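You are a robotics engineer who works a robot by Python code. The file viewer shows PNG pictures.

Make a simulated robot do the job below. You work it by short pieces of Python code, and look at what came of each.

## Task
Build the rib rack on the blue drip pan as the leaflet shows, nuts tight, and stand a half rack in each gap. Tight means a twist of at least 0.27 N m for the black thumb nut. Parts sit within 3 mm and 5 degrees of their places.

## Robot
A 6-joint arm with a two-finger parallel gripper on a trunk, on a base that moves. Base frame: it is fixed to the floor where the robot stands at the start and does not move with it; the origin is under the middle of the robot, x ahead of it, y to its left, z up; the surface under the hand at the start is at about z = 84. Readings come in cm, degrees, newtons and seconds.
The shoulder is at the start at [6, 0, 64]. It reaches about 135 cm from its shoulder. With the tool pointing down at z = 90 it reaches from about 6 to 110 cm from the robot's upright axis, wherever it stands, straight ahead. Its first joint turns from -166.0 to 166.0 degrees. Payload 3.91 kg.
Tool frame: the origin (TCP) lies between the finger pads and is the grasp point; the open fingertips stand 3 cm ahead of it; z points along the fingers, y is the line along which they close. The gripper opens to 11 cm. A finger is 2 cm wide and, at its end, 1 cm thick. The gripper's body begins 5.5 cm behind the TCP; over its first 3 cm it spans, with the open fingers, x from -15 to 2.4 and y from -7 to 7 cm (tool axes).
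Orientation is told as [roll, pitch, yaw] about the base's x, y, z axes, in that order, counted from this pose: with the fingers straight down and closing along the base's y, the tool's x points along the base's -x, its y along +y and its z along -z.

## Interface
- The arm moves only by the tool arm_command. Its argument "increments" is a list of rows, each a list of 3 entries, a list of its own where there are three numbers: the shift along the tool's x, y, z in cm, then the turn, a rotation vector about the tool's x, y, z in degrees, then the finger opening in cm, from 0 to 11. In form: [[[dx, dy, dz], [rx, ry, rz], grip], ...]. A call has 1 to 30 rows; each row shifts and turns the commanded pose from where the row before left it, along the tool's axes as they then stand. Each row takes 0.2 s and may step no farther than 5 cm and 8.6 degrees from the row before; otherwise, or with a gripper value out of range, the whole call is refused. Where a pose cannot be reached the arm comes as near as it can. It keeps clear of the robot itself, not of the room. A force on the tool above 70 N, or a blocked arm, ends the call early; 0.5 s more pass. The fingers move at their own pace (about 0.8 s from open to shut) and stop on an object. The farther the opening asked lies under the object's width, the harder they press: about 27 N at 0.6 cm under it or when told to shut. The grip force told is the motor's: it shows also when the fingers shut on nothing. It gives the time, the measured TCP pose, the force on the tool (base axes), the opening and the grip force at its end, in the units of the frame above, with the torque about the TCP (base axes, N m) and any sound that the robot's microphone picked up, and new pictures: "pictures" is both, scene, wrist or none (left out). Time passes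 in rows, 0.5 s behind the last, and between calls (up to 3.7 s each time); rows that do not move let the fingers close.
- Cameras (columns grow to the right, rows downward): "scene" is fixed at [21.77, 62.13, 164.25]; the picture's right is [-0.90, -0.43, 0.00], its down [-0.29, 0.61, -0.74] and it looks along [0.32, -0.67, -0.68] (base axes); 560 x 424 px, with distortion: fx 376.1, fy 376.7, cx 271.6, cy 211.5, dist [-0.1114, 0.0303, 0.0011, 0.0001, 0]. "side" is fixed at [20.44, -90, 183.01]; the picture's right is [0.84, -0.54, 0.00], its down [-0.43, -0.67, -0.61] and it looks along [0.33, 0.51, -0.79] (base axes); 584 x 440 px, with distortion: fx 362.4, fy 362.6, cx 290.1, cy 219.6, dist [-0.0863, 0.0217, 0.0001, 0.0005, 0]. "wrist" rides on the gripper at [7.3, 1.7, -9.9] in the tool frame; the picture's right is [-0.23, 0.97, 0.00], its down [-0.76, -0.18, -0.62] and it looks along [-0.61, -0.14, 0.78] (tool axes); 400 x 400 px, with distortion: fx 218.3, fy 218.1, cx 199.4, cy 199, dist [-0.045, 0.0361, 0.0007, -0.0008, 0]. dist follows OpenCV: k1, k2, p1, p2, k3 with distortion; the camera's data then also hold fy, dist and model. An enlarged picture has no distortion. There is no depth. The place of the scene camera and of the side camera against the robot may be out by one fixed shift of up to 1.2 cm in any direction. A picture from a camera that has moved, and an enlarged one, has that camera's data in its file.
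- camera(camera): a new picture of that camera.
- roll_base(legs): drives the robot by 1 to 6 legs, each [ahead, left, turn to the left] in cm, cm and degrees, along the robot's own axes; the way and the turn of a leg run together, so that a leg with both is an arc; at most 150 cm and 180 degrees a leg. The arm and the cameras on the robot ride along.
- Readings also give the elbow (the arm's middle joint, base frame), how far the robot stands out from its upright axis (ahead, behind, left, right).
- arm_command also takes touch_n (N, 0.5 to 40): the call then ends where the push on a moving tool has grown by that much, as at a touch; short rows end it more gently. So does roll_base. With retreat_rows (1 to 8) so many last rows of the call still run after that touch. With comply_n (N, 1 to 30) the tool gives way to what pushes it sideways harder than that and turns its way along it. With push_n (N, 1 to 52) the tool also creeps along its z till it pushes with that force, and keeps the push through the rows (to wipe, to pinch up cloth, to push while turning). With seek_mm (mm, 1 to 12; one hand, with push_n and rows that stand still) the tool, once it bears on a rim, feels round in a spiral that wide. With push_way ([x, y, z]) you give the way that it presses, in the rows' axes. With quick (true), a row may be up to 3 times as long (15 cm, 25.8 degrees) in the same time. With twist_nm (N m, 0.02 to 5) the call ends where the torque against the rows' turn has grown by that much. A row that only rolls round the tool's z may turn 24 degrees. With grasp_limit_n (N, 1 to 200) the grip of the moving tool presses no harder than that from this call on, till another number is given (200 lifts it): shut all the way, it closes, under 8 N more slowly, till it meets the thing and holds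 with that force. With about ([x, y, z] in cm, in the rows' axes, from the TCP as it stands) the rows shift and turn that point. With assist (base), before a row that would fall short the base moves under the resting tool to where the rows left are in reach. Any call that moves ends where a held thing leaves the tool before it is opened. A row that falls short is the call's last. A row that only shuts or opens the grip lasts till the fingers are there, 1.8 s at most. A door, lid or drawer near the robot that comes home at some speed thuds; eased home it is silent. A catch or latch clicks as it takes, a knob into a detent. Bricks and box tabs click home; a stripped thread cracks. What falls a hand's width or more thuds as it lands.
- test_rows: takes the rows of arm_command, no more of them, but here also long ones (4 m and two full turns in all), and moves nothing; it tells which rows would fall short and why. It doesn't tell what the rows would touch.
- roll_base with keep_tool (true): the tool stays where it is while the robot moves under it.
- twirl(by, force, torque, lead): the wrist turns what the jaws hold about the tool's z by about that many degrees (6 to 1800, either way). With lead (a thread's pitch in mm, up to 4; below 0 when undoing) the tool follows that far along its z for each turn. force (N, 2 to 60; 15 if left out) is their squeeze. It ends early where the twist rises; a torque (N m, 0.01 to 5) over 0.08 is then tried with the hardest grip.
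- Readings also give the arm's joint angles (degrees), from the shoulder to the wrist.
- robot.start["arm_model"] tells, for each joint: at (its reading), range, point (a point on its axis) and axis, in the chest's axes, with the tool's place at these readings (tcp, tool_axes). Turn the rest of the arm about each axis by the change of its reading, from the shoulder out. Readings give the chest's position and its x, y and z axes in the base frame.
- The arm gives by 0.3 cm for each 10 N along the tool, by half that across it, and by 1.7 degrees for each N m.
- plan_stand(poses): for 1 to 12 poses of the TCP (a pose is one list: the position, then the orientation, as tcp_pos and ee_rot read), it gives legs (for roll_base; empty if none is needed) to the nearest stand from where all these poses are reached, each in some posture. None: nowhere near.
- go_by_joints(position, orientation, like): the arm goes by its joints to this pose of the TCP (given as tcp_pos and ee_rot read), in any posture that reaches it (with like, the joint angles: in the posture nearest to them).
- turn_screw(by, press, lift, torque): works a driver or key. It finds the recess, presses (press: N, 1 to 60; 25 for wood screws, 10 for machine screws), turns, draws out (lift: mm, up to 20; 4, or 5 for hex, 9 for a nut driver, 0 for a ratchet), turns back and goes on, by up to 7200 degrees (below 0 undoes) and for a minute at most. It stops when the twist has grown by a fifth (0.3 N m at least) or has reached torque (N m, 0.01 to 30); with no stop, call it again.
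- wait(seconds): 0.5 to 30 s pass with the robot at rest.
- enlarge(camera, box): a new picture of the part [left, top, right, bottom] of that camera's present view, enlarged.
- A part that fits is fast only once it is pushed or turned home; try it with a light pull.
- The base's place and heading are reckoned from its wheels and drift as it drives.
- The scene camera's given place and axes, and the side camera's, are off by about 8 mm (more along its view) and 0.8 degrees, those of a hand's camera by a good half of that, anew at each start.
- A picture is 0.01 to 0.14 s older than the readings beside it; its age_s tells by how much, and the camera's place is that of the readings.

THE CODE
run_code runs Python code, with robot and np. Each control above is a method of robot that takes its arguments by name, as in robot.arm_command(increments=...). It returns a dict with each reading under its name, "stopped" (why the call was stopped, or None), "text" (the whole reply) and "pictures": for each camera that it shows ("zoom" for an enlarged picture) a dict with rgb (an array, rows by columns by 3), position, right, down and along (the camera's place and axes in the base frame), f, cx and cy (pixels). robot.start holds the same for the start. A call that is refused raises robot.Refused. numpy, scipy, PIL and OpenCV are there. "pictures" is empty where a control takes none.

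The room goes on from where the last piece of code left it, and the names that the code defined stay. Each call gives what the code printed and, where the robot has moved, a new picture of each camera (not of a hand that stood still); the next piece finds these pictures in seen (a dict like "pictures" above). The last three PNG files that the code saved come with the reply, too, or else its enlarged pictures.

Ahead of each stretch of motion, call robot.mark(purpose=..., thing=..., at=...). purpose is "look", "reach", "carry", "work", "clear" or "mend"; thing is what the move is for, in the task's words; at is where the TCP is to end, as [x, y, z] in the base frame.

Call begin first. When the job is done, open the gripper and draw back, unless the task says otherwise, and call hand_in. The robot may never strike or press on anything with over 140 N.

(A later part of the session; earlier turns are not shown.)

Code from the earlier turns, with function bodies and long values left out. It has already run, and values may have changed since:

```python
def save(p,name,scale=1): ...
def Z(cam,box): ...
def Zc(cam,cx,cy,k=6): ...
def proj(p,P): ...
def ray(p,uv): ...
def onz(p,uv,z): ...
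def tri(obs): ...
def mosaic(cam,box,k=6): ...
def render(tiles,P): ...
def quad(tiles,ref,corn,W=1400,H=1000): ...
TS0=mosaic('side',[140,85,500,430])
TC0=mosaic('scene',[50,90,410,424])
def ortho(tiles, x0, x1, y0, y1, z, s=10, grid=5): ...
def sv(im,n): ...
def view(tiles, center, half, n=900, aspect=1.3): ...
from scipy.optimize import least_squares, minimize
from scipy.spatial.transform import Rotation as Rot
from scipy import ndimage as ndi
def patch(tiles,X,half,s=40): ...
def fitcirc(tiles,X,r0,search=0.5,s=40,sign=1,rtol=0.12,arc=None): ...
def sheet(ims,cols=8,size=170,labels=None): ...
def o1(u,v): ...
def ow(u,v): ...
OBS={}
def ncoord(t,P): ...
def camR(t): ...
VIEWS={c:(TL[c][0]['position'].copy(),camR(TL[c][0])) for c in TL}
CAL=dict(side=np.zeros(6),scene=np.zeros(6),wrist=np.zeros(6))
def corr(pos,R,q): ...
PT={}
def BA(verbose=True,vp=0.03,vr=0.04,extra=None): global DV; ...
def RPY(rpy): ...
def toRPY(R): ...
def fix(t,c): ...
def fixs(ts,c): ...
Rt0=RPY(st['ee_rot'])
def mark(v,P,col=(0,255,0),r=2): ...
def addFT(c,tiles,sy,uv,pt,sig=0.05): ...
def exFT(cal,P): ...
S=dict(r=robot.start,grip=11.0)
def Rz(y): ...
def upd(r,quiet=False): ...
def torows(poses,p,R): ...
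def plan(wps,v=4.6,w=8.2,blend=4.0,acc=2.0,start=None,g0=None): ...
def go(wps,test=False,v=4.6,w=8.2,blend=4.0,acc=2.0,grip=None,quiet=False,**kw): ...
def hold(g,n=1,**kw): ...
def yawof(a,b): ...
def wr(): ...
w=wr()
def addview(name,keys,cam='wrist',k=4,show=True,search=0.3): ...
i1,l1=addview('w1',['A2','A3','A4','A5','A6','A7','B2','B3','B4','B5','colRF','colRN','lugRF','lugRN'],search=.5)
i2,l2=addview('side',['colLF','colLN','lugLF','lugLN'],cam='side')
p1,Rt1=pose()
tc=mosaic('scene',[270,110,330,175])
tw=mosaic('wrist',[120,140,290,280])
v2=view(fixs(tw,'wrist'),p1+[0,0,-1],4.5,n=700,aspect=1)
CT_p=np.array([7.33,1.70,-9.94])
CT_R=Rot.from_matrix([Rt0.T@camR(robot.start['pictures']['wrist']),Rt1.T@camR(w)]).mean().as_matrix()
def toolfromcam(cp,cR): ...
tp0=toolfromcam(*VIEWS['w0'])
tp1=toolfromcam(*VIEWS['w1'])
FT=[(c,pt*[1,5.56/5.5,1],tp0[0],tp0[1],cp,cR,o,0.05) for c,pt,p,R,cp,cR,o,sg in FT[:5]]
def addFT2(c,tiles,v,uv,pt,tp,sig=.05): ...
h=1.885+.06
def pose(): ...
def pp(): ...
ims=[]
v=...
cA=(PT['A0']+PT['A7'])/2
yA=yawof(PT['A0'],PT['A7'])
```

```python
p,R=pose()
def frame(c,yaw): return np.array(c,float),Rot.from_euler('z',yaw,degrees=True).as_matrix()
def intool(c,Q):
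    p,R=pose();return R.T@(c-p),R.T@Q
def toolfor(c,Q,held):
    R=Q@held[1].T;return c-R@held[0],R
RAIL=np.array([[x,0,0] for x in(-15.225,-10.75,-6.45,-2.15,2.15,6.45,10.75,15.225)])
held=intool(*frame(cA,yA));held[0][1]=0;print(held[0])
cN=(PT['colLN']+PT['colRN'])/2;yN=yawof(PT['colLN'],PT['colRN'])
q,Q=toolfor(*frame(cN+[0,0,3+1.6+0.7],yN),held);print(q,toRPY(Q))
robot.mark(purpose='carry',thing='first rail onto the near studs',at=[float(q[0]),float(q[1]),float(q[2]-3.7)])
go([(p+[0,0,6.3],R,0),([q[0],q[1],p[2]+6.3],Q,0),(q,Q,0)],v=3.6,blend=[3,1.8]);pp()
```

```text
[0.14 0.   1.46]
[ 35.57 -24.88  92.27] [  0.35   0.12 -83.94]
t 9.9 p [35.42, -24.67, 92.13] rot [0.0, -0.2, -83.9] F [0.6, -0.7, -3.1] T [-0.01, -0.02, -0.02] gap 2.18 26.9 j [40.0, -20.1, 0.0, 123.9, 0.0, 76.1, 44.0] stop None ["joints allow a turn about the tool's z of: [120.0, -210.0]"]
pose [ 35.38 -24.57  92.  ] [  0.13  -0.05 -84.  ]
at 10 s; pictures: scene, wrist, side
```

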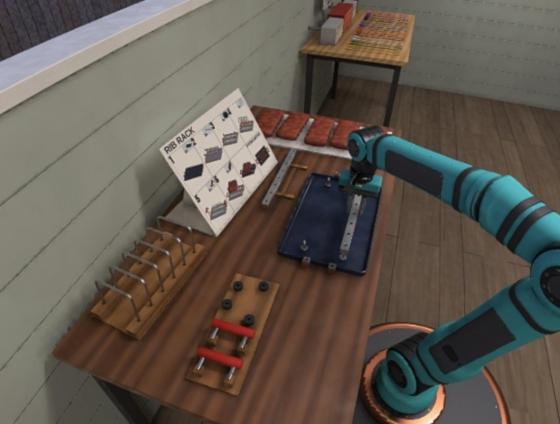

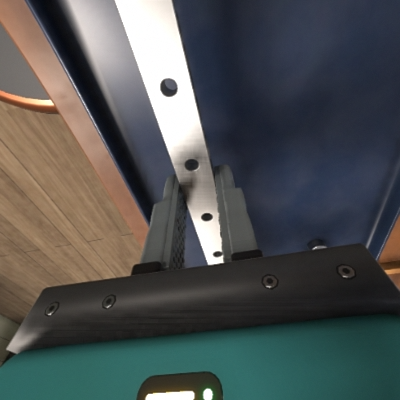

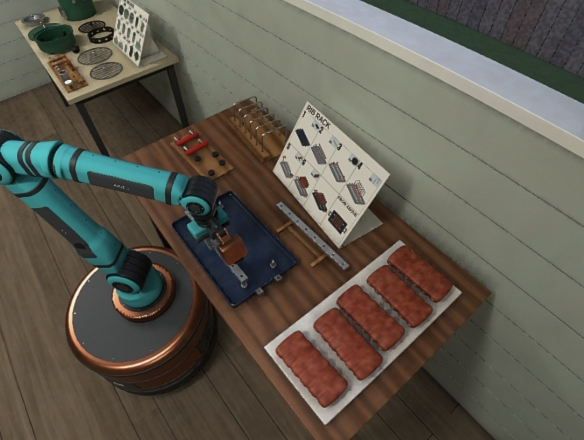

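```python
def meas(cam,pts,r0=.39,search=.45,sign=1,k=4,rtol=.03):
    base=fix(robot.camera(camera=cam)['pictures'][cam],cam);out=[];H_,W_=base['rgb'].shape[:2]
    for X in pts:
        uv=proj(base,X)
        if not(5<uv[0]<W_-5 and 5<uv[1]<H_-5): out.append(None);continue
        t=fix(Zc(cam,uv[0],uv[1],k if cam=='wrist' else 6),cam)
        P,r,sc,im=fitcirc([t],X,r0,search,sign=sign,rtol=rtol);out.append(dict(cam=cam,o=t['position'],P=P,r=r,sc=sc,im=im,X=np.array(X)))
    return out
def fitrigid(model,obs,c0,Q0,prior=(.5,.5,.5,1,1,1)):
    """obs: list of (index, measurement)"""
    def f(x):
        Q=Q0@Rot.from_rotvec(np.radians(x[3:])).as_matrix();r=[]
        for i,m in obs:
            d=m['P']-m['o'];d/=np.linalg.norm(d);r.append(np.cross(c0+x[:3]+Q@model[i]-m['o'],d)/m.get('sig',.025))
        return np.r_[np.concatenate(r),x/np.array(prior)]
    o=least_squares(f,np.zeros(6),loss='soft_l1',f_scale=2)
    print('res',np.linalg.norm(o.fun[:-6].reshape(-1,3),axis=1)*.025)
    return c0+o.x[:3],Q0@Rot.from_rotvec(np.radians(o.x[3:])).as_matrix()
def railfit(cams):
    p,R=pose();c=p+R@held[0];Q=R@held[1];obs=[];ims=[];lab=[]
    for cam,idx in cams.items():
        for i,m in zip(idx,meas(cam,[c+Q@RAIL[i] for i in idx])):
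            if m is None: continue
            ims.append(m['im']);lab.append('%s%d %.2f %.2f'%(cam,i,m['r'],m['sc']));print(cam,i,m['P']-m['X'],round(m['sc'],2))
            if m['sc']>.7: obs.append((i,m))
    sv(sheet(ims,9,150,lab),'a.png')
    c,Q=fitrigid(RAIL,obs,c,Q,(.5,.5,.5,.1,1,1));print('rail',c,Rot.from_matrix(Q).as_euler('xyz',degrees=True),'ends',c+Q@RAIL[0],c+Q@RAIL[7])
    return c,Q
c,Q=railfit(dict(scene=[0,1,2,3],side=[6,7],wrist=[2,3,4,5]));print(PT['colLN'],PT['colRN'])
```

```text
scene 0 [ 0.05 -0.07  0.  ] 1.08
scene 1 [ 0.06 -0.06  0.  ] 1.12
scene 2 [ 0.07 -0.06  0.  ] 1.08
scene 3 [ 0.09 -0.06  0.  ] 0.8
side 6 [ 0.11 -0.04  0.  ] 1.23
side 7 [ 0.1  -0.03  0.  ] 1.24
wrist 2 [ 0.03 -0.06  0.  ] 1.54
wrist 3 [ 0.04 -0.01  0.  ] 0.98
wrist 4 [0.02 0.02 0.  ] 1.39
wrist 5 [0.01 0.07 0.  ] 1.37
res [0.01 0.01 0.02 0.04 0.04 0.02 0.05 0.02 0.05 0.07]
rail [ 35.43 -24.44  90.55] [ -0.22   0.11 -83.9 ] ends [33.81 -9.31 90.58] [ 37.05 -39.58  90.52]
[33.96 -9.6  85.51] [ 37.17 -39.87  85.52]
at 10 s; pictures: a.png
```

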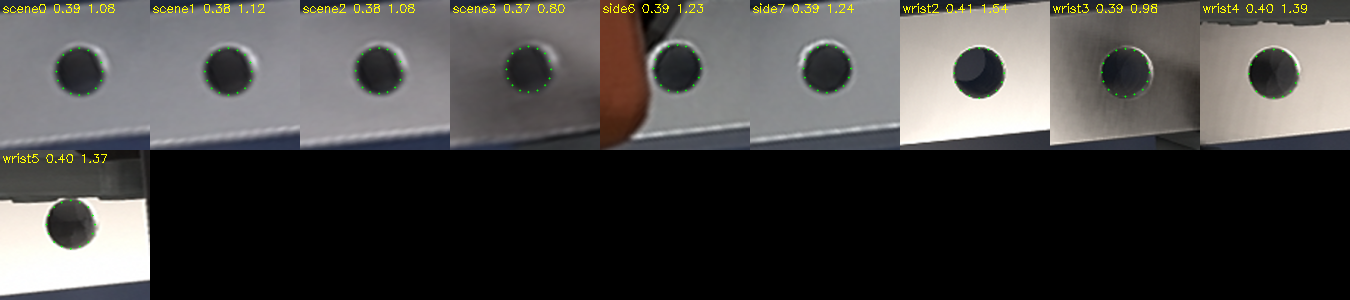

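```python
held=intool(c,Q)
q,Qt=toolfor(*frame(cN+[0,0,3+1.6+0.2],yN),held)
go([(q,Qt,0)]);pp();print(q,toRPY(Qt))
p,R=pose();e=p-q
if np.linalg.norm(e[:2])<0.12:
    q2=q+[0,0,-3.5]
    go([(q+[0,0,-.4],Qt,0),(q2,Qt,0)],v=.5,acc=1,blend=0,touch_n=6);pp()
```

```text
t 10.5 p [35.65, -25.04, 91.81] rot [0.4, 0.2, -84.0] F [-0.5, -0.1, -2.8] T [-0.02, 0.03, 0.01] gap 2.18 27.1 j [40.5, -19.6, 0.0, 123.8, 0.5, 75.6, 43.3] stop None ["joints allow a turn about the tool's z of: [120.0, -210.0]"]
pose [ 35.62 -25.1   91.88] [  0.48   0.12 -83.97]
[ 35.51 -24.86  91.77] [  0.35  -0.16 -84.05]
at 11 s; pictures: scene, wrist, side
```

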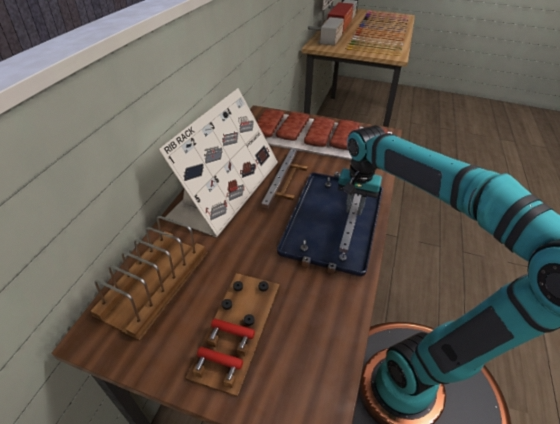

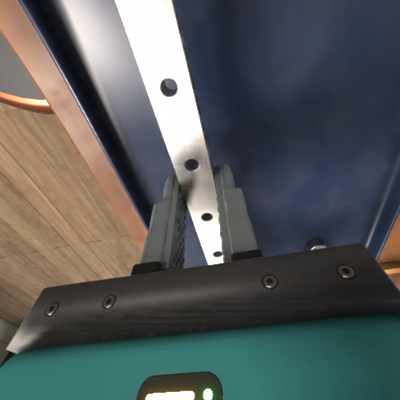

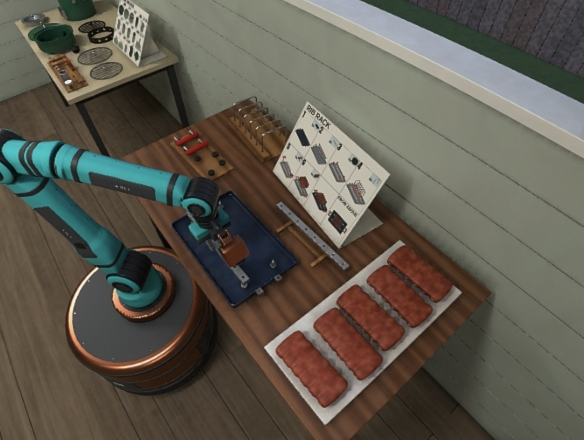

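```python
upd(robot.wait(seconds=0.5));pp()
c,Q=railfit(dict(scene=[0,1,2],side=[6,7]))
```

```text
t 11.0 p [35.6, -25.06, 91.77] rot [0.4, 0.2, -84.1] F [-0.3, 0.2, -1.9] T [-0.02, -0.01, 0.02] gap 2.18 27.4 j [40.5, -19.6, 0.0, 123.8, 0.4, 75.5, 43.3] stop None ['mean force: [0.16, -0.35, -2.74]']
pose [ 35.58 -25.11  91.85] [  0.46   0.09 -83.98]
scene 0 [0.02 0.2  0.  ] 1.09
scene 1 [0.02 0.2  0.  ] 1.11
scene 2 [0.01 0.17 0.  ] 1.07
side 6 [-0.01  0.01  0.  ] 0.89
side 7 [0.02 0.05 0.  ] 1.2
res [0.01 0.01 0.   0.02 0.02]
rail [ 35.66 -24.94  90.3 ] [  0.11  -0.06 -83.94] ends [34.05 -9.8  90.29] [ 37.26 -40.08  90.32]
at 11 s; pictures: scene, wrist, side, a.png
```

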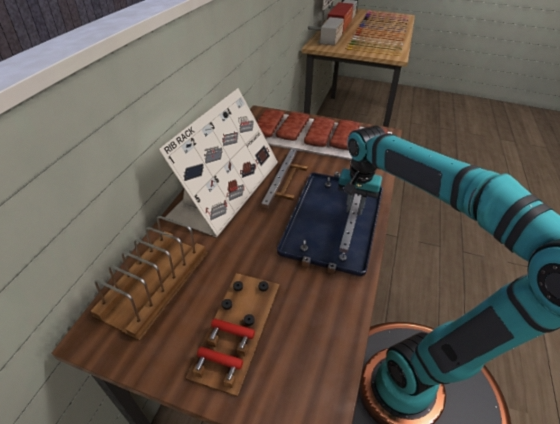

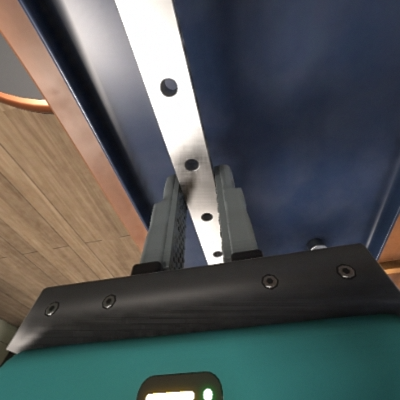

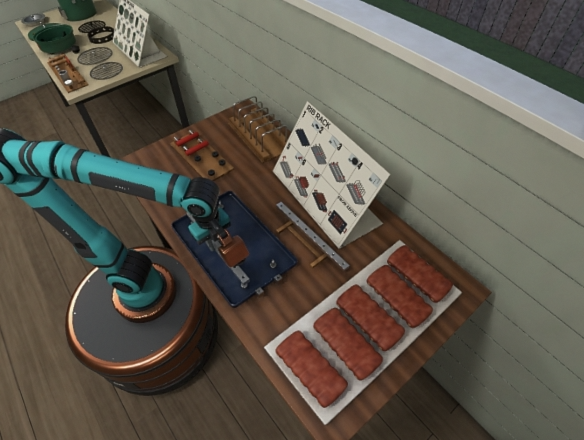

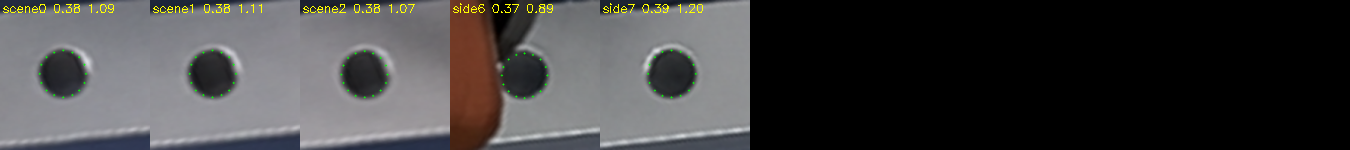

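```python
def pose():
    if S.get('pr') is not S['r']:
        w=robot.camera(camera='wrist')['pictures']['wrist'];a,A=toolfromcam(w['position'],camR(w))
        b,B=np.array(S['r']['tcp_pos']),RPY(S['r']['ee_rot'])
        S['pose']=((a+b)/2,Rot.from_matrix([A,B]).mean().as_matrix());S['pr']=S['r']
    return S['pose'][0].copy(),S['pose'][1].copy()
S['pr']=None
p,R=pose();held=intool(c,Q)
d=cN+[0,0,4.7]-c;print(d)
go([(p+d,R,0)]);pp()
c,Q=railfit(dict(scene=[0,1,2],side=[6,7]));print(PT['colLN'],PT['colRN'])
```

```text
[-0.1   0.21 -0.09]
t 11.7 p [35.38, -24.88, 91.88] rot [0.4, 0.2, -84.1] F [-0.4, -0.3, -2.5] T [-0.04, 0.0, 0.01] gap 2.18 27.1 j [40.6, -19.9, 0.0, 124.0, 0.4, 75.6, 43.3] stop None ["joints allow a turn about the tool's z of: [120.0, -210.0]"]
pose [ 35.39 -24.93  91.87] [  0.4    0.17 -83.98]
scene 0 [0.01 0.01 0.  ] 1.07
scene 1 [0.01 0.04 0.  ] 1.1
scene 2 [0.01 0.05 0.  ] 1.08
side 6 [-0.03 -0.04  0.  ] 0.93
side 7 [-0.04  0.    0.  ] 1.23
res [0.01 0.   0.   0.02 0.02]
rail [ 35.45 -24.76  90.33] [  0.09   0.08 -83.96] ends [33.85 -9.62 90.35] [ 37.05 -39.9   90.31]
[33.96 -9.6  85.51] [ 37.17 -39.87  85.52]
at 12 s; pictures: scene, wrist, side, a.png
```

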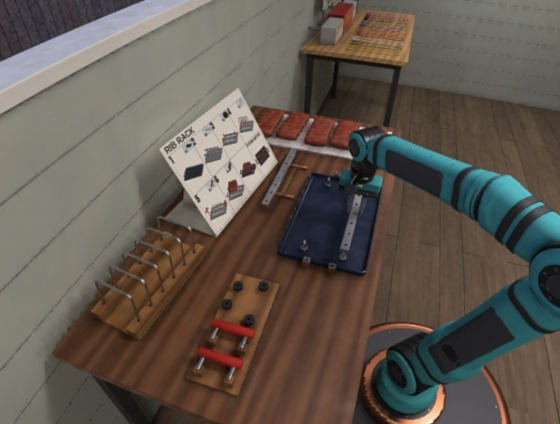

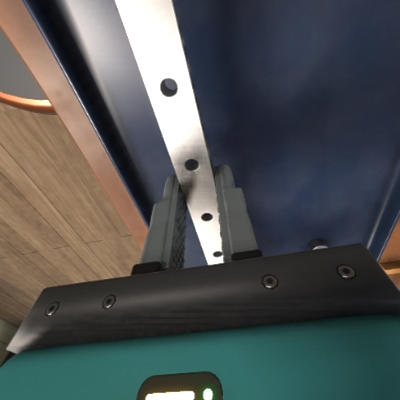

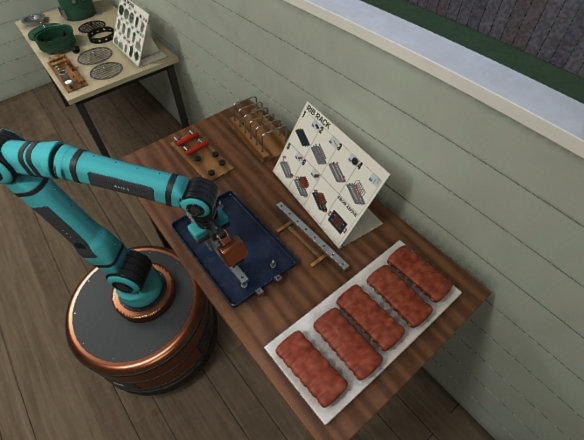

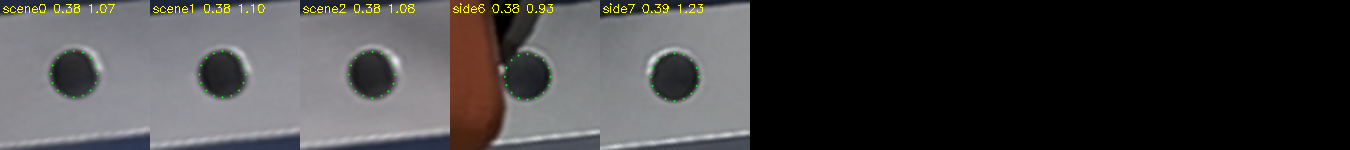

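```python
p,R=pose();held=intool(c,Q)
go([(p+[.06,0,-.3],R,0),(p+[.08,0,-3.5],R,0)],v=.5,acc=1,blend=0,touch_n=7);pp()
c,Q=railfit(dict(scene=[0,1,2],side=[6,7]))
```

```text
t 13.6 p [35.64, -24.95, 90.05] rot [0.4, 0.2, -84.0] F [0.1, 0.0, -2.9] T [-0.01, 0.02, -0.02] gap 2.18 27.6 j [40.4, -19.5, 0.0, 125.4, 0.4, 73.8, 43.4] stop stopped in row 7: the force on the tool changed by as much as was asked; the commanded pose now lies on the row's line, as far along as the tool got ["joints allow a turn about the tool's z of: [120.0, -210.0]", "stopped in row 7: the force on the tool changed by as much as was asked; the commanded pose now lies on the row's line, as far along as the tool got"]
pose [ 35.58 -25.    90.09] [  0.45   0.13 -83.97]
scene 0 [-0.   -0.09  0.  ] 1.02
scene 1 [ 0.   -0.09  0.  ] 1.17
scene 2 [ 0.  -0.1  0. ] 1.13
side 6 [-0.04  0.04  0.  ] 0.82
side 7 [-0.    0.13  0.  ] 1.18
res [0.01 0.   0.01 0.04 0.04]
rail [ 35.63 -24.83  88.67] [  0.13  -0.05 -84.  ] ends [34.03 -9.69 88.66] [ 37.22 -39.97  88.69]
at 14 s; pictures: scene, wrist, side, a.png
```

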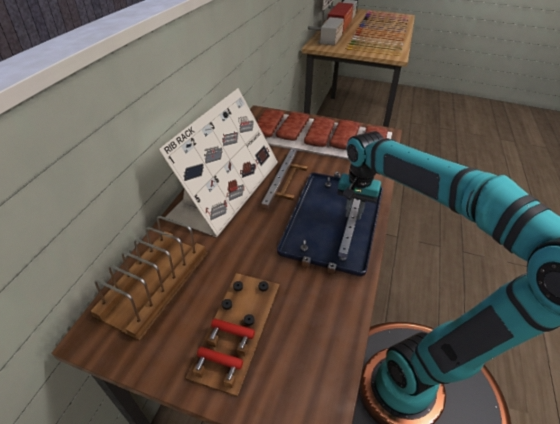

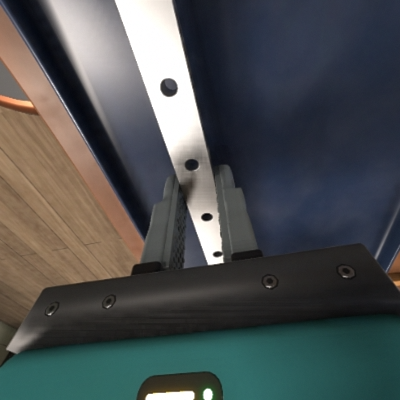

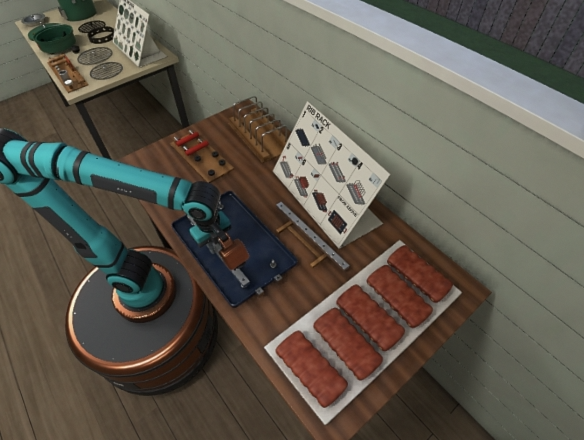

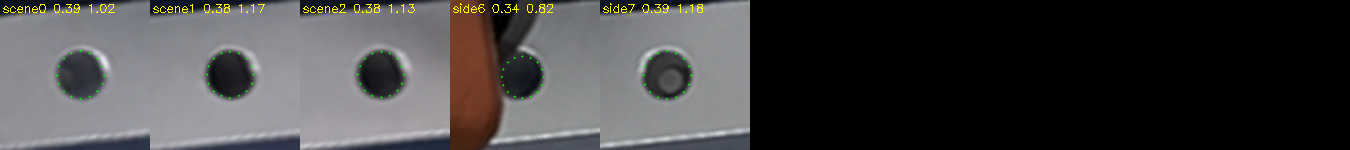

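```python
p,R=pose()
go([(p+[-.06,.09,-.25],R,0),(p+[-.06,.09,-2.0],R,0)],v=.35,acc=1,blend=0,touch_n=8);pp()
c,Q=railfit(dict(scene=[1,2],side=[6]))
```

```text
t 15.8 p [35.57, -24.78, 88.57] rot [0.4, 0.2, -84.1] F [-0.9, 0.4, -2.4] T [-0.02, 0.02, 0.01] gap 2.18 27.2 j [40.3, -19.2, 0.0, 126.9, 0.4, 72.0, 43.5] stop stopped in row 7: the force on the tool changed by as much as was asked; the commanded pose now lies on the row's line, as far along as the tool got ["joints allow a turn about the tool's z of: [120.0, -210.0]", "stopped in row 7: the force on the tool changed by as much as was asked; the commanded pose now lies on the row's line, as far along as the tool got"]
pose [ 35.54 -24.85  88.57] [  0.43   0.18 -84.01]
scene 1 [-0.02 -0.04  0.  ] 1.19
scene 2 [-0.   -0.04  0.  ] 1.16
side 6 [0.01 0.08 0.  ] 0.78
res [0. 0. 0.]
rail [ 35.59 -24.64  87.11] [  0.12   0.14 -83.93] ends [33.98 -9.5  87.15] [ 37.2  -39.78  87.07]
at 16 s; pictures: scene, wrist, side, a.png
```

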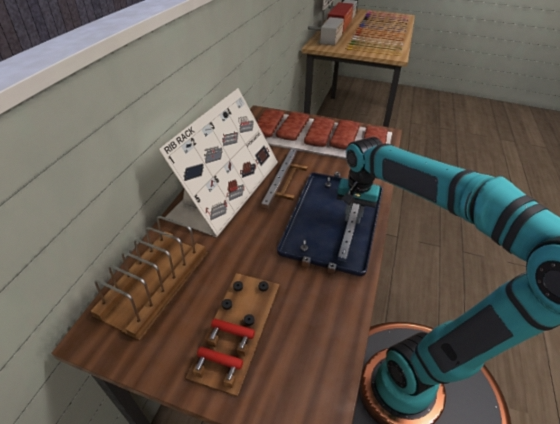

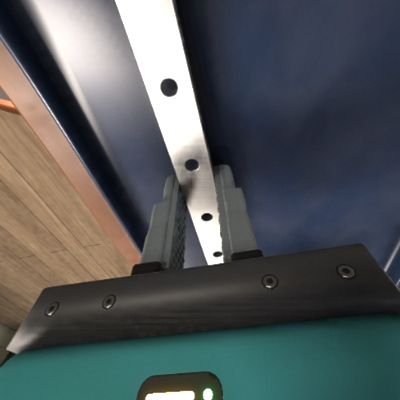

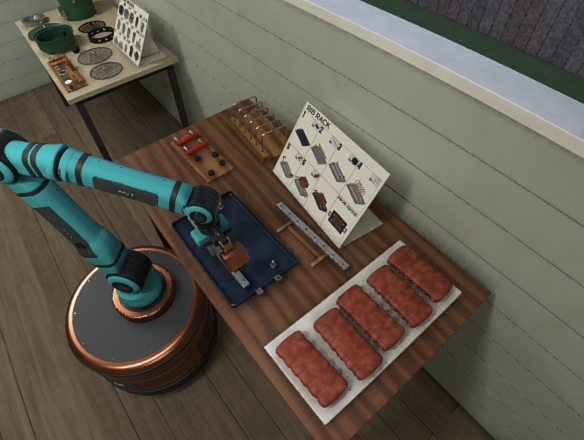

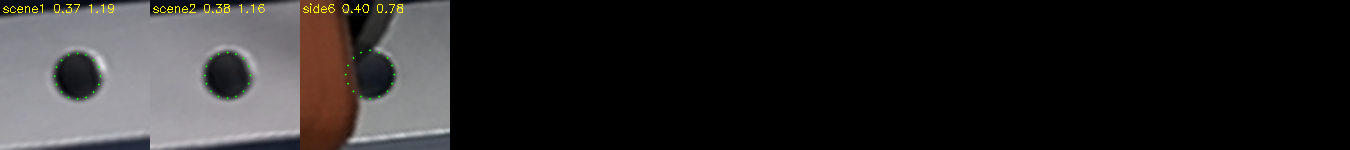

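```python
for m in meas('scene',[PT['B0'],PT['B7']])+meas('side',[PT['B0'],PT['B7']]): print(m['P']-m['X'])
cB=(PT['B0']+PT['B7'])/2;yB=yawof(PT['B0'],PT['B7'])
p,R=pose()
robot.mark(purpose='clear',thing='first rail',at=[float(p[0]),float(p[1]),float(p[2])])
hold(3.6)
robot.mark(purpose='reach',thing='second rail',at=[float(cB[0]),float(cB[1]),88.2])
p,R=pose()
go([(p+[0,0,6.5],R,3.6),([cB[0],cB[1],95],Rz(yB),3.6),([cB[0],cB[1],88.2],Rz(yB),3.6)],v=4.2,blend=[3,3.2],acc=2.5);pp();print(cB,yB)
```

```text
[-0.   -0.02  0.  ]
[-0.01  0.01  0.  ]
[0.02 0.01 0.  ]
[-0.    0.02  0.  ]
t 16.1 p [35.52, -24.81, 88.6] rot [0.4, 0.2, -84.1] F [0.9, 0.6, 0.3] T [0.03, 0.03, -0.03] gap 3.58 0.1 j [40.2, -19.1, 0.0, 126.8, 0.4, 72.0, 43.6] stop None ['mean force: [0.04, 0.05, -1.32]', "joints allow a turn about the tool's z of: [120.0, -210.0]"]
t 19.3 p [64.32, -35.76, 88.33] rot [0.0, -0.3, -83.3] F [0.2, -0.3, 0.3] T [0.05, 0.0, -0.01] gap 3.58 0.1 j [31.6, 9.6, 0.0, 98.5, -0.2, 71.4, 51.9] stop None ["joints allow a turn about the tool's z of: [120.0, -220.0]"]
pose [ 64.31 -35.78  88.28] [  0.03  -0.26 -83.35]
[ 64.27 -35.83  86.71] -83.29247910958539
at 19 s; pictures: scene, wrist, side, 234_zoom.png, 236_zoom.png, 237_zoom.png
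```

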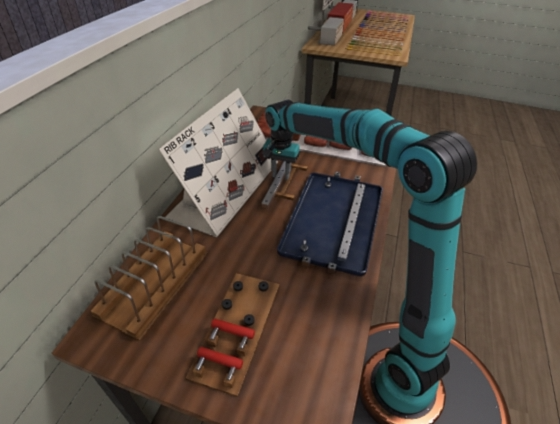

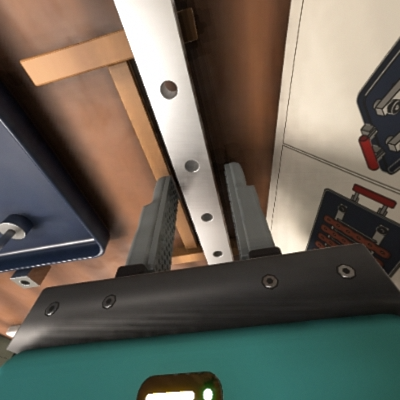

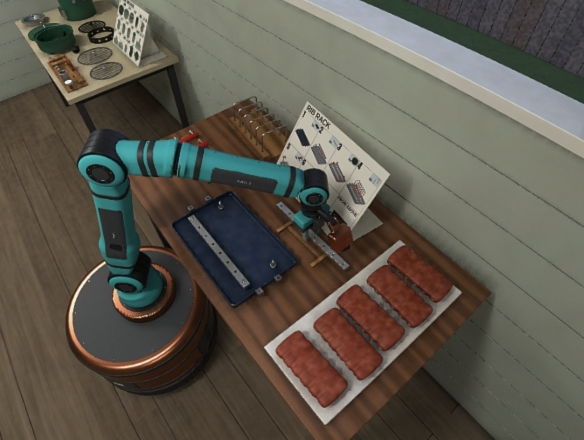

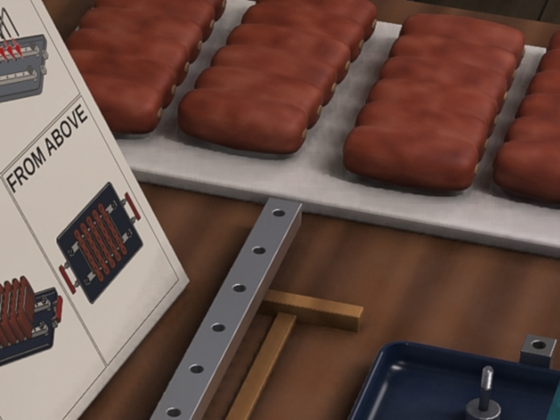

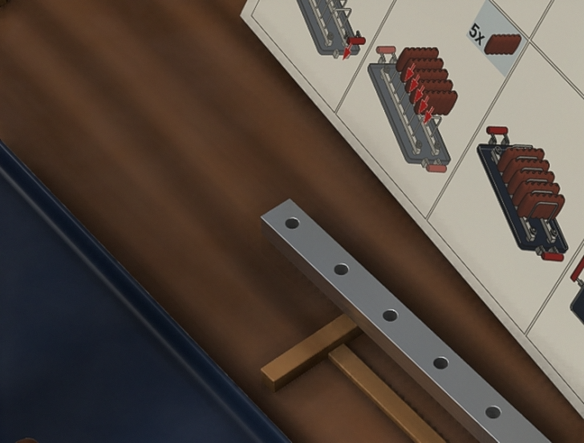

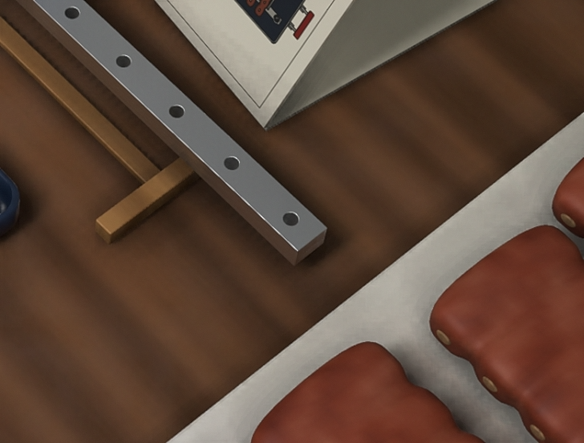

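```python
def blank(): sv(np.zeros((8,8,3)),'a.png')
for cam in('scene','side'):
    for m in meas(cam,[PT['colLF'],PT['colRF']],1.0,.3,-1)+meas(cam,[PT['lugLF'],PT['lugRF']]): print(cam,m['P']-m['X'],round(m['sc'],2))
hold(0);p,R=pose();pp()
held=intool(*frame(cB,yB));held[0][1]=0;print(held[0])
cF=(PT['colLF']+PT['colRF'])/2;yF=yawof(PT['colLF'],PT['colRF'])
q,Qt=toolfor(*frame(cF+[0,0,3+1.6+0.65],yF),held);print(q,toRPY(Qt))
robot.mark(purpose='carry',thing='second rail onto the far studs',at=[float(q[0]),float(q[1]),float(q[2]-3.65)])
go([(p+[0,0,6.5],R,0),([q[0],q[1],p[2]+6.5],Qt,0),(q,Qt,0)],v=3.6,blend=[3,1.8],acc=3);pp()
c,Q=railfit(dict(scene=[0,1,2],side=[6,7]));print(PT['colLF'],PT['colRF'])
```

```text
scene [-0.    0.01  0.  ] 0.87
scene [-0.    0.02  0.  ] 0.75
scene [ 0. -0.  0.] 1.05
scene [-0.01  0.02  0.  ] 0.83
side [ 0.01 -0.01  0.  ] 0.95
side [0.   0.01 0.  ] 0.98
side [0. 0. 0.] 0.95
side [-0.   -0.01  0.  ] 0.94
t 20.7 p [64.3, -35.76, 88.3] rot [0.2, -0.3, -82.9] F [-1.0, -0.6, 0.0] T [-0.01, -0.01, -0.02] gap 2.18 27.4 j [31.5, 9.5, 0.0, 98.4, -0.2, 71.6, 51.5] stop None ['mean force: [-0.31, -0.14, 0.14]', "joints allow a turn about the tool's z of: [120.0, -220.0]"]
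pose [ 64.26 -35.8   88.34] [  0.19  -0.29 -82.88]
[-0.02  0.    1.63]
[ 46.51 -23.53  92.39] [  0.19  -0.29 -83.54]
t 24.1 p [46.6, -23.36, 92.4] rot [0.0, -0.2, -83.9] F [-0.8, 0.2, -3.4] T [-0.03, 0.03, 0.04] gap 2.18 27.0 j [29.8, -11.6, 0.0, 116.9, -0.2, 74.5, 54.2] stop None ["joints allow a turn about the tool's z of: [110.0, -220.0]"]
pose [ 46.64 -23.35  92.35] [  0.03  -0.23 -83.87]
scene 0 [0.08 0.05 0.  ] 1.01
scene 1 [0.1  0.07 0.  ] 0.98
scene 2 [0.12 0.07 0.  ] 0.97
side 6 [0.17 0.19 0.  ] 1.17
side 7 [0.18 0.21 0.  ] 1.19
res [0.01 0.01 0.   0.01 0.01]
rail [ 46.75 -23.21  90.8 ] [ -0.16   0.19 -84.06] ends [45.18 -8.07 90.85] [ 48.33 -38.35  90.75]
[44.91 -8.42 85.51] [ 48.12 -38.7   85.51]
at 24 s; pictures: scene, wrist, side, a.png
```

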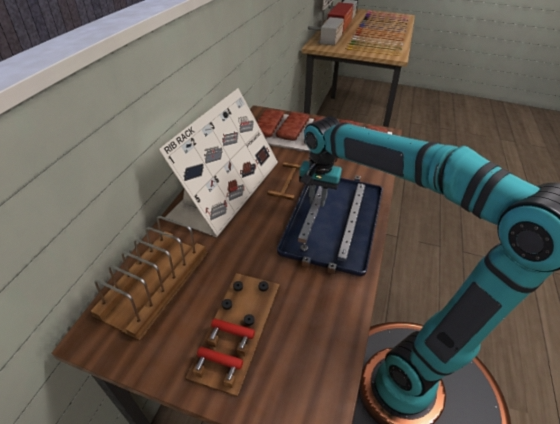

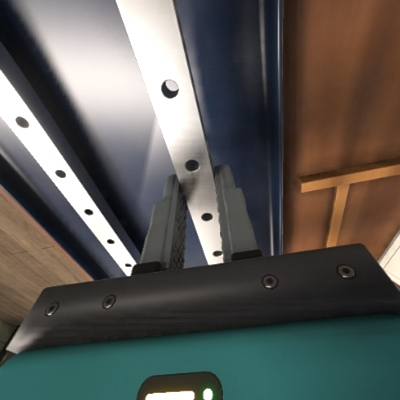

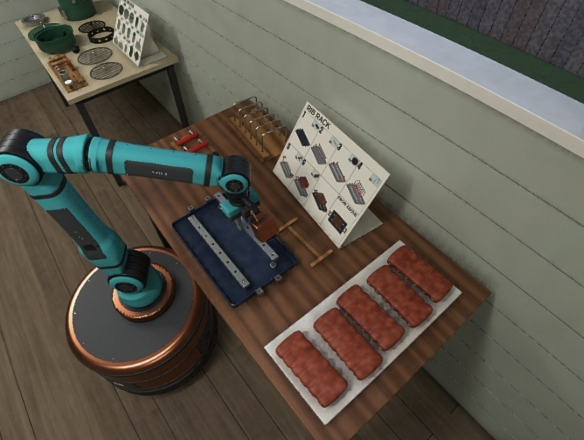

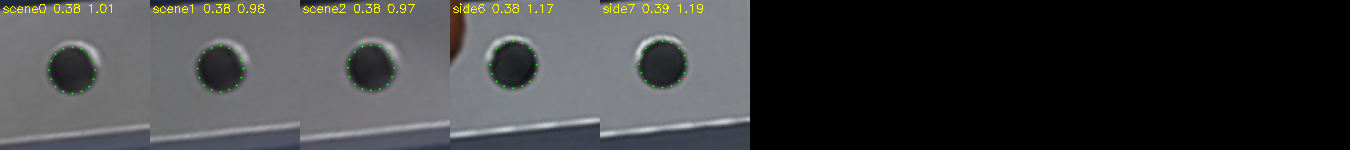

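```python
p,R=pose();held=intool(c,Q)
d=cF+[0,0,4.82]-c;d[:2]*=.85;print(d)
go([(p+d,Rot.from_euler('z',.08,degrees=True).as_matrix()@R,0)],v=.4,acc=1);pp()
c,Q=railfit(dict(scene=[0,1,2],side=[6,7]))
e0=(c+Q@RAIL[0]-PT['colLF'])[:2];e1=(c+Q@RAIL[7]-PT['colRF'])[:2];print(e0,e1)
if max(np.linalg.norm(e0),np.linalg.norm(e1))<.17:
    p,R=pose();held=intool(c,Q);d=np.r_[-(e0+e1)/2*.8,0]
    go([(p+d+[0,0,-.3],R,0),(p+d+[0,0,-3.6],R,0)],v=.45,acc=1,blend=0,touch_n=10);pp()
    c,Q=railfit(dict(scene=[1,2],side=[6]))
```

```text
[-0.2  -0.3  -0.47]
t 25.0 p [46.36, -23.57, 91.81] rot [0.0, -0.3, -83.9] F [-0.8, 0.5, -2.3] T [0.02, -0.02, -0.04] gap 2.18 26.6 j [30.2, -11.7, 0.0, 117.5, -0.2, 73.9, 53.7] stop None ["joints allow a turn about the tool's z of: [110.0, -220.0]"]
pose [ 46.36 -23.61  91.82] [  0.02  -0.28 -83.96]
scene 0 [-0.1  -0.01  0.  ] 0.99
scene 1 [-0.09  0.01  0.  ] 0.97
scene 2 [-0.09  0.01  0.  ] 0.98
side 6 [-0.05 -0.07  0.  ] 1.18
side 7 [-0.05 -0.05  0.  ] 1.14
res [0.01 0.01 0.   0.01 0.01]
rail [ 46.41 -23.51  90.23] [ -0.17   0.13 -84.05] ends [44.83 -8.37 90.26] [ 47.99 -38.66  90.19]
[-0.08  0.05] [-0.13  0.04]
t 27.8 p [46.56, -23.45, 88.72] rot [0.0, -0.3, -83.9] F [0.8, 0.3, -2.8] T [-0.14, -0.05, 0.08] gap 2.18 26.8 j [30.1, -10.8, 0.0, 120.1, -0.2, 70.4, 53.9] stop stopped in row 10: the force on the tool changed by as much as was asked; the commanded pose now lies on the row's line, as far along as the tool got ["joints allow a turn about the tool's z of: [110.0, -220.0]", "stopped in row 10: the force on the tool changed by as much as was asked; the commanded pose now lies on the row's line, as far along as the tool got"]
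pose [ 46.59 -23.54  88.66] [  0.1   -0.27 -83.92]
scene 1 [-0.07 -0.05  0.  ] 1.1
scene 2 [-0.06 -0.07  0.  ] 1.09
side 6 [-0.05  0.    0.  ] 1.27
res [0.01 0.01 0.  ]
rail [ 46.58 -23.48  87.11] [ -0.1   -0.03 -84.01] ends [44.99 -8.34 87.11] [ 48.16 -38.63  87.12]
at 28 s; pictures: scene, wrist, side, a.png
```

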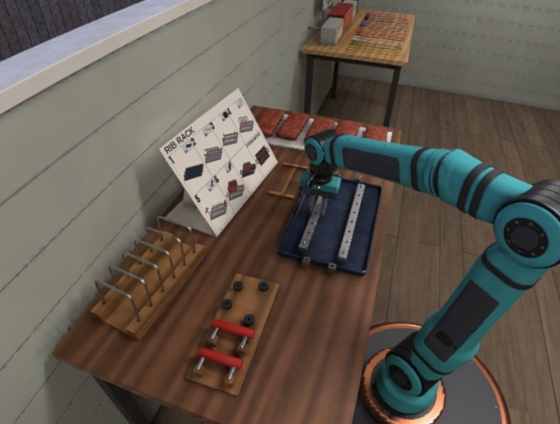

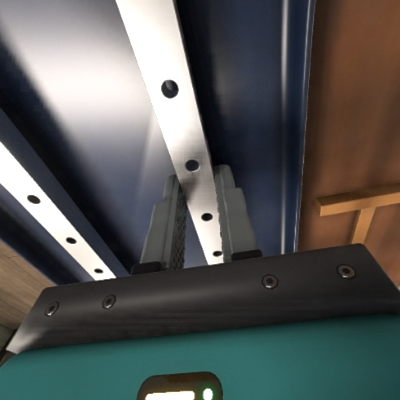

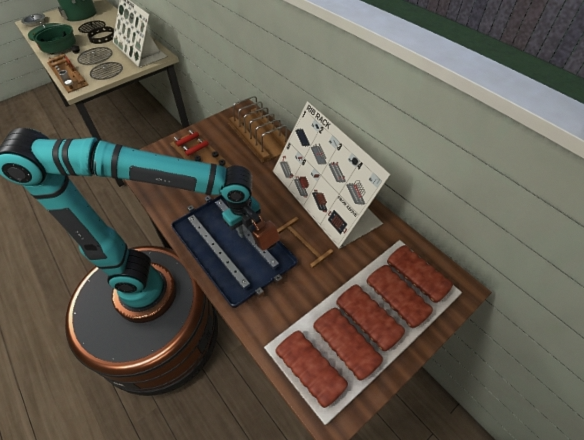

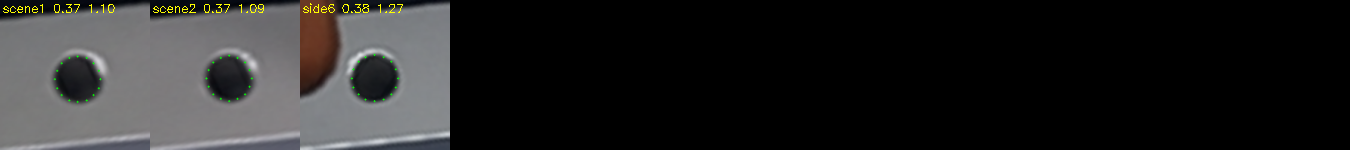

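```python
tcN=fixs(mosaic('scene',[185,265,285,400]),'scene');tsN=fixs(mosaic('side',[165,125,240,190]),'side')
ims=[];NY={}
for k in['n0','n1','n2','n3']:
    X=PT[k];im=patch(tcN,X,2,50);g=ndi.gaussian_filter(im.astype(float).mean(-1),1)
    th=np.radians(np.arange(0,360,2.));rr=np.arange(1.0,1.6,.005)
    prof=ndi.map_coordinates(g,[100-50*rr[None]*np.cos(th)[:,None],100-50*rr[None]*np.sin(th)[:,None]],order=1)
    e=rr[np.argmax(np.gradient(prof,axis=1),1)]
    far=yawof(tcN[0]['position'],X);sel=np.abs((np.degrees(th)-far+180)%360-180)<75
    A=np.c_[np.ones(sel.sum()),np.cos(th[sel]),np.sin(th[sel]),np.cos(12*th[sel]),np.sin(12*th[sel])];co=np.linalg.lstsq(A,e[sel],rcond=None)[0]
    NY[k]=(np.degrees(np.arctan2(co[4],co[3]))/12+15)%30
    print(k,X,'r',np.round(co,3).tolist(),'flat normal at',NY[k])
    ims.append(np.clip(im*2.,0,255).astype(np.uint8))
v=view(tcN,PT['n2']-[0,0,.7],2,n=400,aspect=1);v['rgb']=np.clip(v['rgb']*2.5,0,255).astype(np.uint8)
a=np.radians(np.arange(0,360,15))
for dz in(0,-1.2):mark(v,PT['n2']+np.c_[1.3*np.cos(a),1.3*np.sin(a),dz+0*a],r=1)
v2=view(tsN,PT['n2']-[0,0,.7],2,n=400,aspect=1);v2['rgb']=np.clip(v2['rgb']*2.5,0,255).astype(np.uint8)
for dz in(0,-1.2):mark(v2,PT['n2']+np.c_[1.3*np.cos(a),1.3*np.sin(a),dz+0*a],r=1)
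sv(sheet(ims+[v['rgb'],v2['rgb']],3,400),'a.png');print(PT['nbA'])
```

```text
n0 [55.15 11.33 86.27] r [1.274, -0.006, 0.015, -0.0, 0.016] flat normal at 22.528453359065182
n1 [54.95 17.26 86.27] r [1.475, -0.039, 0.237, 0.008, -0.021] flat normal at 9.129041960423454
n2 [49.29  8.62 86.26] r [1.27, 0.012, 0.013, 0.005, -0.015] flat normal at 9.121267434056758
n3 [48.08 18.84 86.26] r [1.272, -0.005, 0.013, 0.015, -0.01] flat normal at 12.100330729765039
[58.09  7.12 84.71]
at 28 s; pictures: a.png
```

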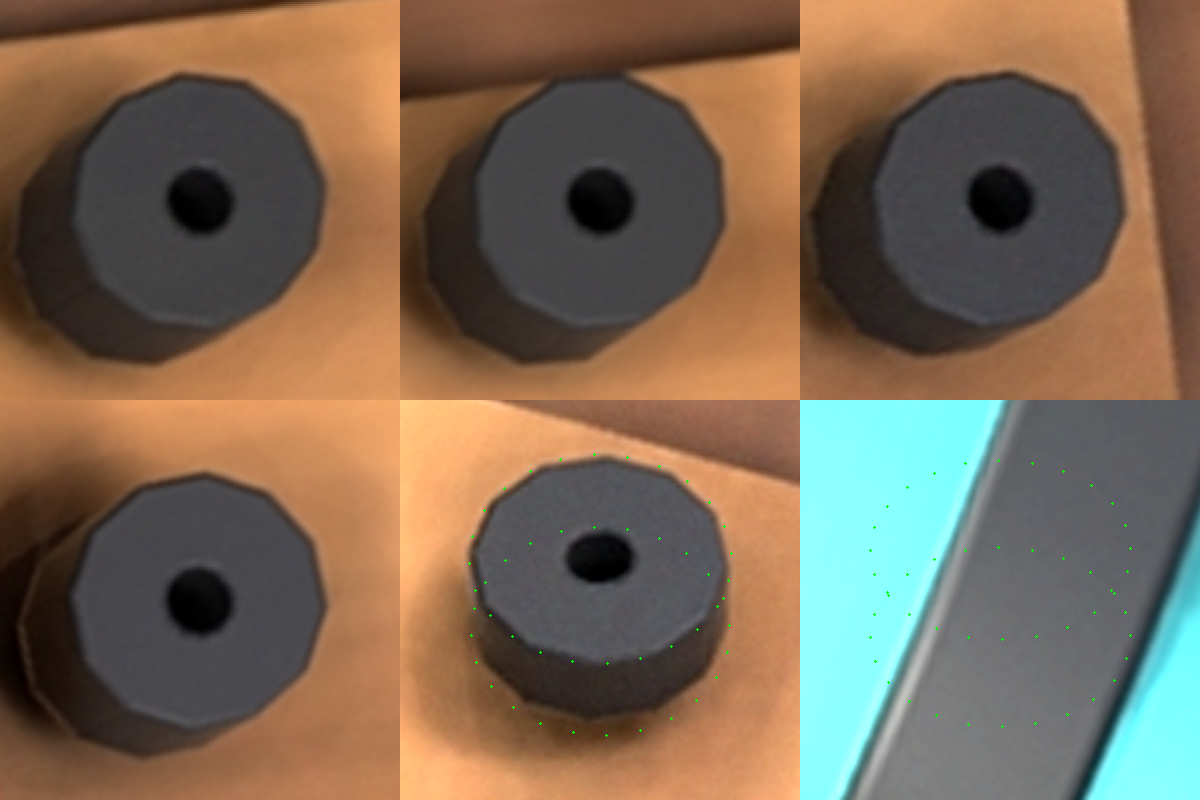

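```python
NY['n1']=4.;NY['n0']=-7.5
p,R=pose()
robot.mark(purpose='clear',thing='second rail',at=[float(x) for x in p])
hold(3.8)
def nut_reach(k,lift=6.0):
    X=PT[k];Rn=Rz(NY[k]-90);p,R=pose()
    robot.mark(purpose='reach',thing='black thumb nut',at=[float(X[0]),float(X[1]),88.2])
    zt=max(p[2]+3.5,94.5)
    go([([p[0],p[1],zt],R,3.8),([X[0],X[1],zt],Rn,3.8),([X[0],X[1],90.2],Rn,3.8)],v=4.4,blend=[3,3],acc=2.6);pp()
def nut_see(X):
    m=meas('wrist',[X],.31,.45)[0];p,R=pose();print('nut seen',m['P'],'vs',X,'in tool',R.T@(m['P']-p),round(m['sc'],2),round(m['r'],3))
    sv(np.clip(m['im']*2.,0,255),'a.png');return m
nut_reach('n2');m=nut_see(PT['n2'])
```

```text
t 28.3 p [46.52, -23.66, 88.76] rot [0.0, -0.2, -83.9] F [-0.2, 0.7, -0.2] T [0.0, 0.03, -0.03] gap 3.77 0.1 j [30.2, -10.8, 0.0, 120.1, -0.2, 70.5, 53.7] stop None ['mean force: [0.0, 0.09, -1.04]', "joints allow a turn about the tool's z of: [110.0, -220.0]"]
t 31.4 p [49.29, 8.53, 90.28] rot [-0.2, -0.2, -80.8] F [1.0, -0.1, 0.2] T [0.01, -0.01, -0.01] gap 3.77 0.1 j [-11.2, -13.8, 0.0, 121.0, -0.2, 72.9, 91.9] stop None ["joints allow a turn about the tool's z of: [80.0, -260.0]"]
pose [49.24  8.51 90.27] [ -0.19  -0.21 -80.69]
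nut seen [49.47  8.17 86.26] vs [49.29  8.62 86.26] in tool [-0.36  0.19  4.01] 0.06 0.288
at 31 s; pictures: scene, wrist, side, a.png
```

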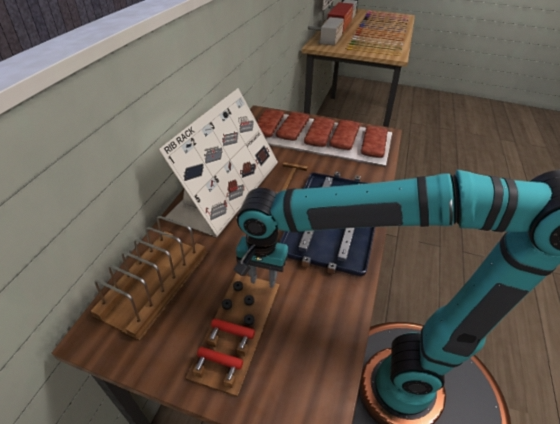

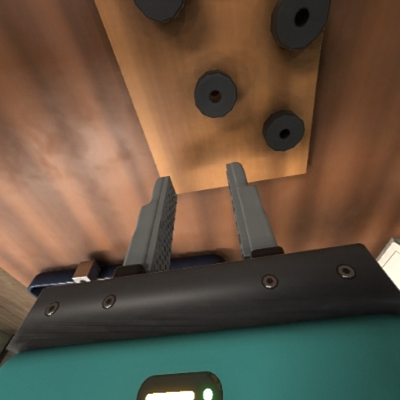

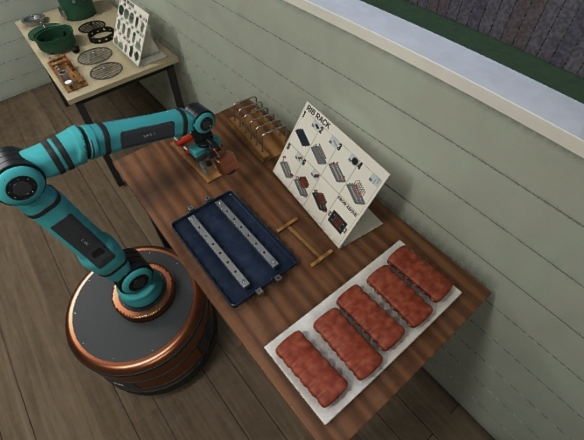

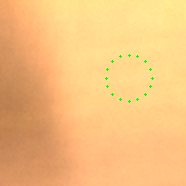

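```python
def nutfit(tiles,X,search=.5):
    P,r,sc,im=fitcirc(tiles,X,.31,search,rtol=.03)
    im2=patch(tiles,P,2,50);g=ndi.gaussian_filter(im2.astype(float).mean(-1),1)
    th=np.radians(np.arange(0,360,2.));rr=np.arange(1.15,1.42,.005)
    prof=ndi.map_coordinates(g,[100-50*rr[None]*np.cos(th)[:,None],100-50*rr[None]*np.sin(th)[:,None]],order=1)
    e=rr[np.argmax(np.gradient(prof,axis=1),1)]
    far=yawof(tiles[0]['position'],X);sel=np.abs((np.degrees(th)-far+180)%360-180)<75
    A=np.c_[np.ones(sel.sum()),np.cos(th[sel]),np.sin(th[sel]),np.cos(12*th[sel]),np.sin(12*th[sel])];co=np.linalg.lstsq(A,e[sel],rcond=None)[0]
    return P,(np.degrees(np.arctan2(co[4],co[3]))/12+15)%30,sc,np.clip(im2*2.,0,255).astype(np.uint8),co
wb=fix(seen['wrist'],'wrist');g2=onz(wb,[215,96],86.26);print(g2)
tcN=fixs(mosaic('scene',[185,265,285,400]),'scene');ims=[]
for k,X in dict(n0=PT['n0'],n1=PT['n1'],n2=g2,n3=PT['n3']).items():
    P,a,sc,im,co=nutfit(tcN,X);print(k,P,round(a,1),round(sc,2),co);ims.append(im)
    if k=='n2':N2=P;NY[k]=a
for X in(PT['n0'],N2):
    uv=proj(wb,X);P,a,sc,im,co=nutfit([fix(Zc('wrist',*uv,4),'wrist')],X);print('wrist',P,round(a,1),round(sc,2),co);ims.append(im)
sv(sheet(ims,6,200),'a.png')
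sv(ortho(tcN,35,65,0,42,85.5,25),'b.png')
```

```text
[50.43 13.81 86.26]
n0 [55.15 11.32 86.27] 23.2 0.76 [ 1.27 -0.01  0.03 -0.    0.02]
n1 [54.95 17.25 86.27] 7.4 0.75 [ 1.29 -0.02  0.04 -0.   -0.01]
n2 [50.63 13.9  86.26] 5.4 0.69 [ 1.28  0.    0.03 -0.01 -0.01]
n3 [48.07 18.84 86.26] 11.4 0.8 [ 1.27  0.01 -0.01  0.02 -0.02]
wrist [54.92 11.22 86.27] 22.7 0.86 [ 1.26 -0.01  0.01 -0.    0.02]
wrist [50.44 13.86 86.26] 4.1 0.61 [ 1.25  0.01 -0.08 -0.01 -0.01]
at 31 s; pictures: a.png, b.png
```

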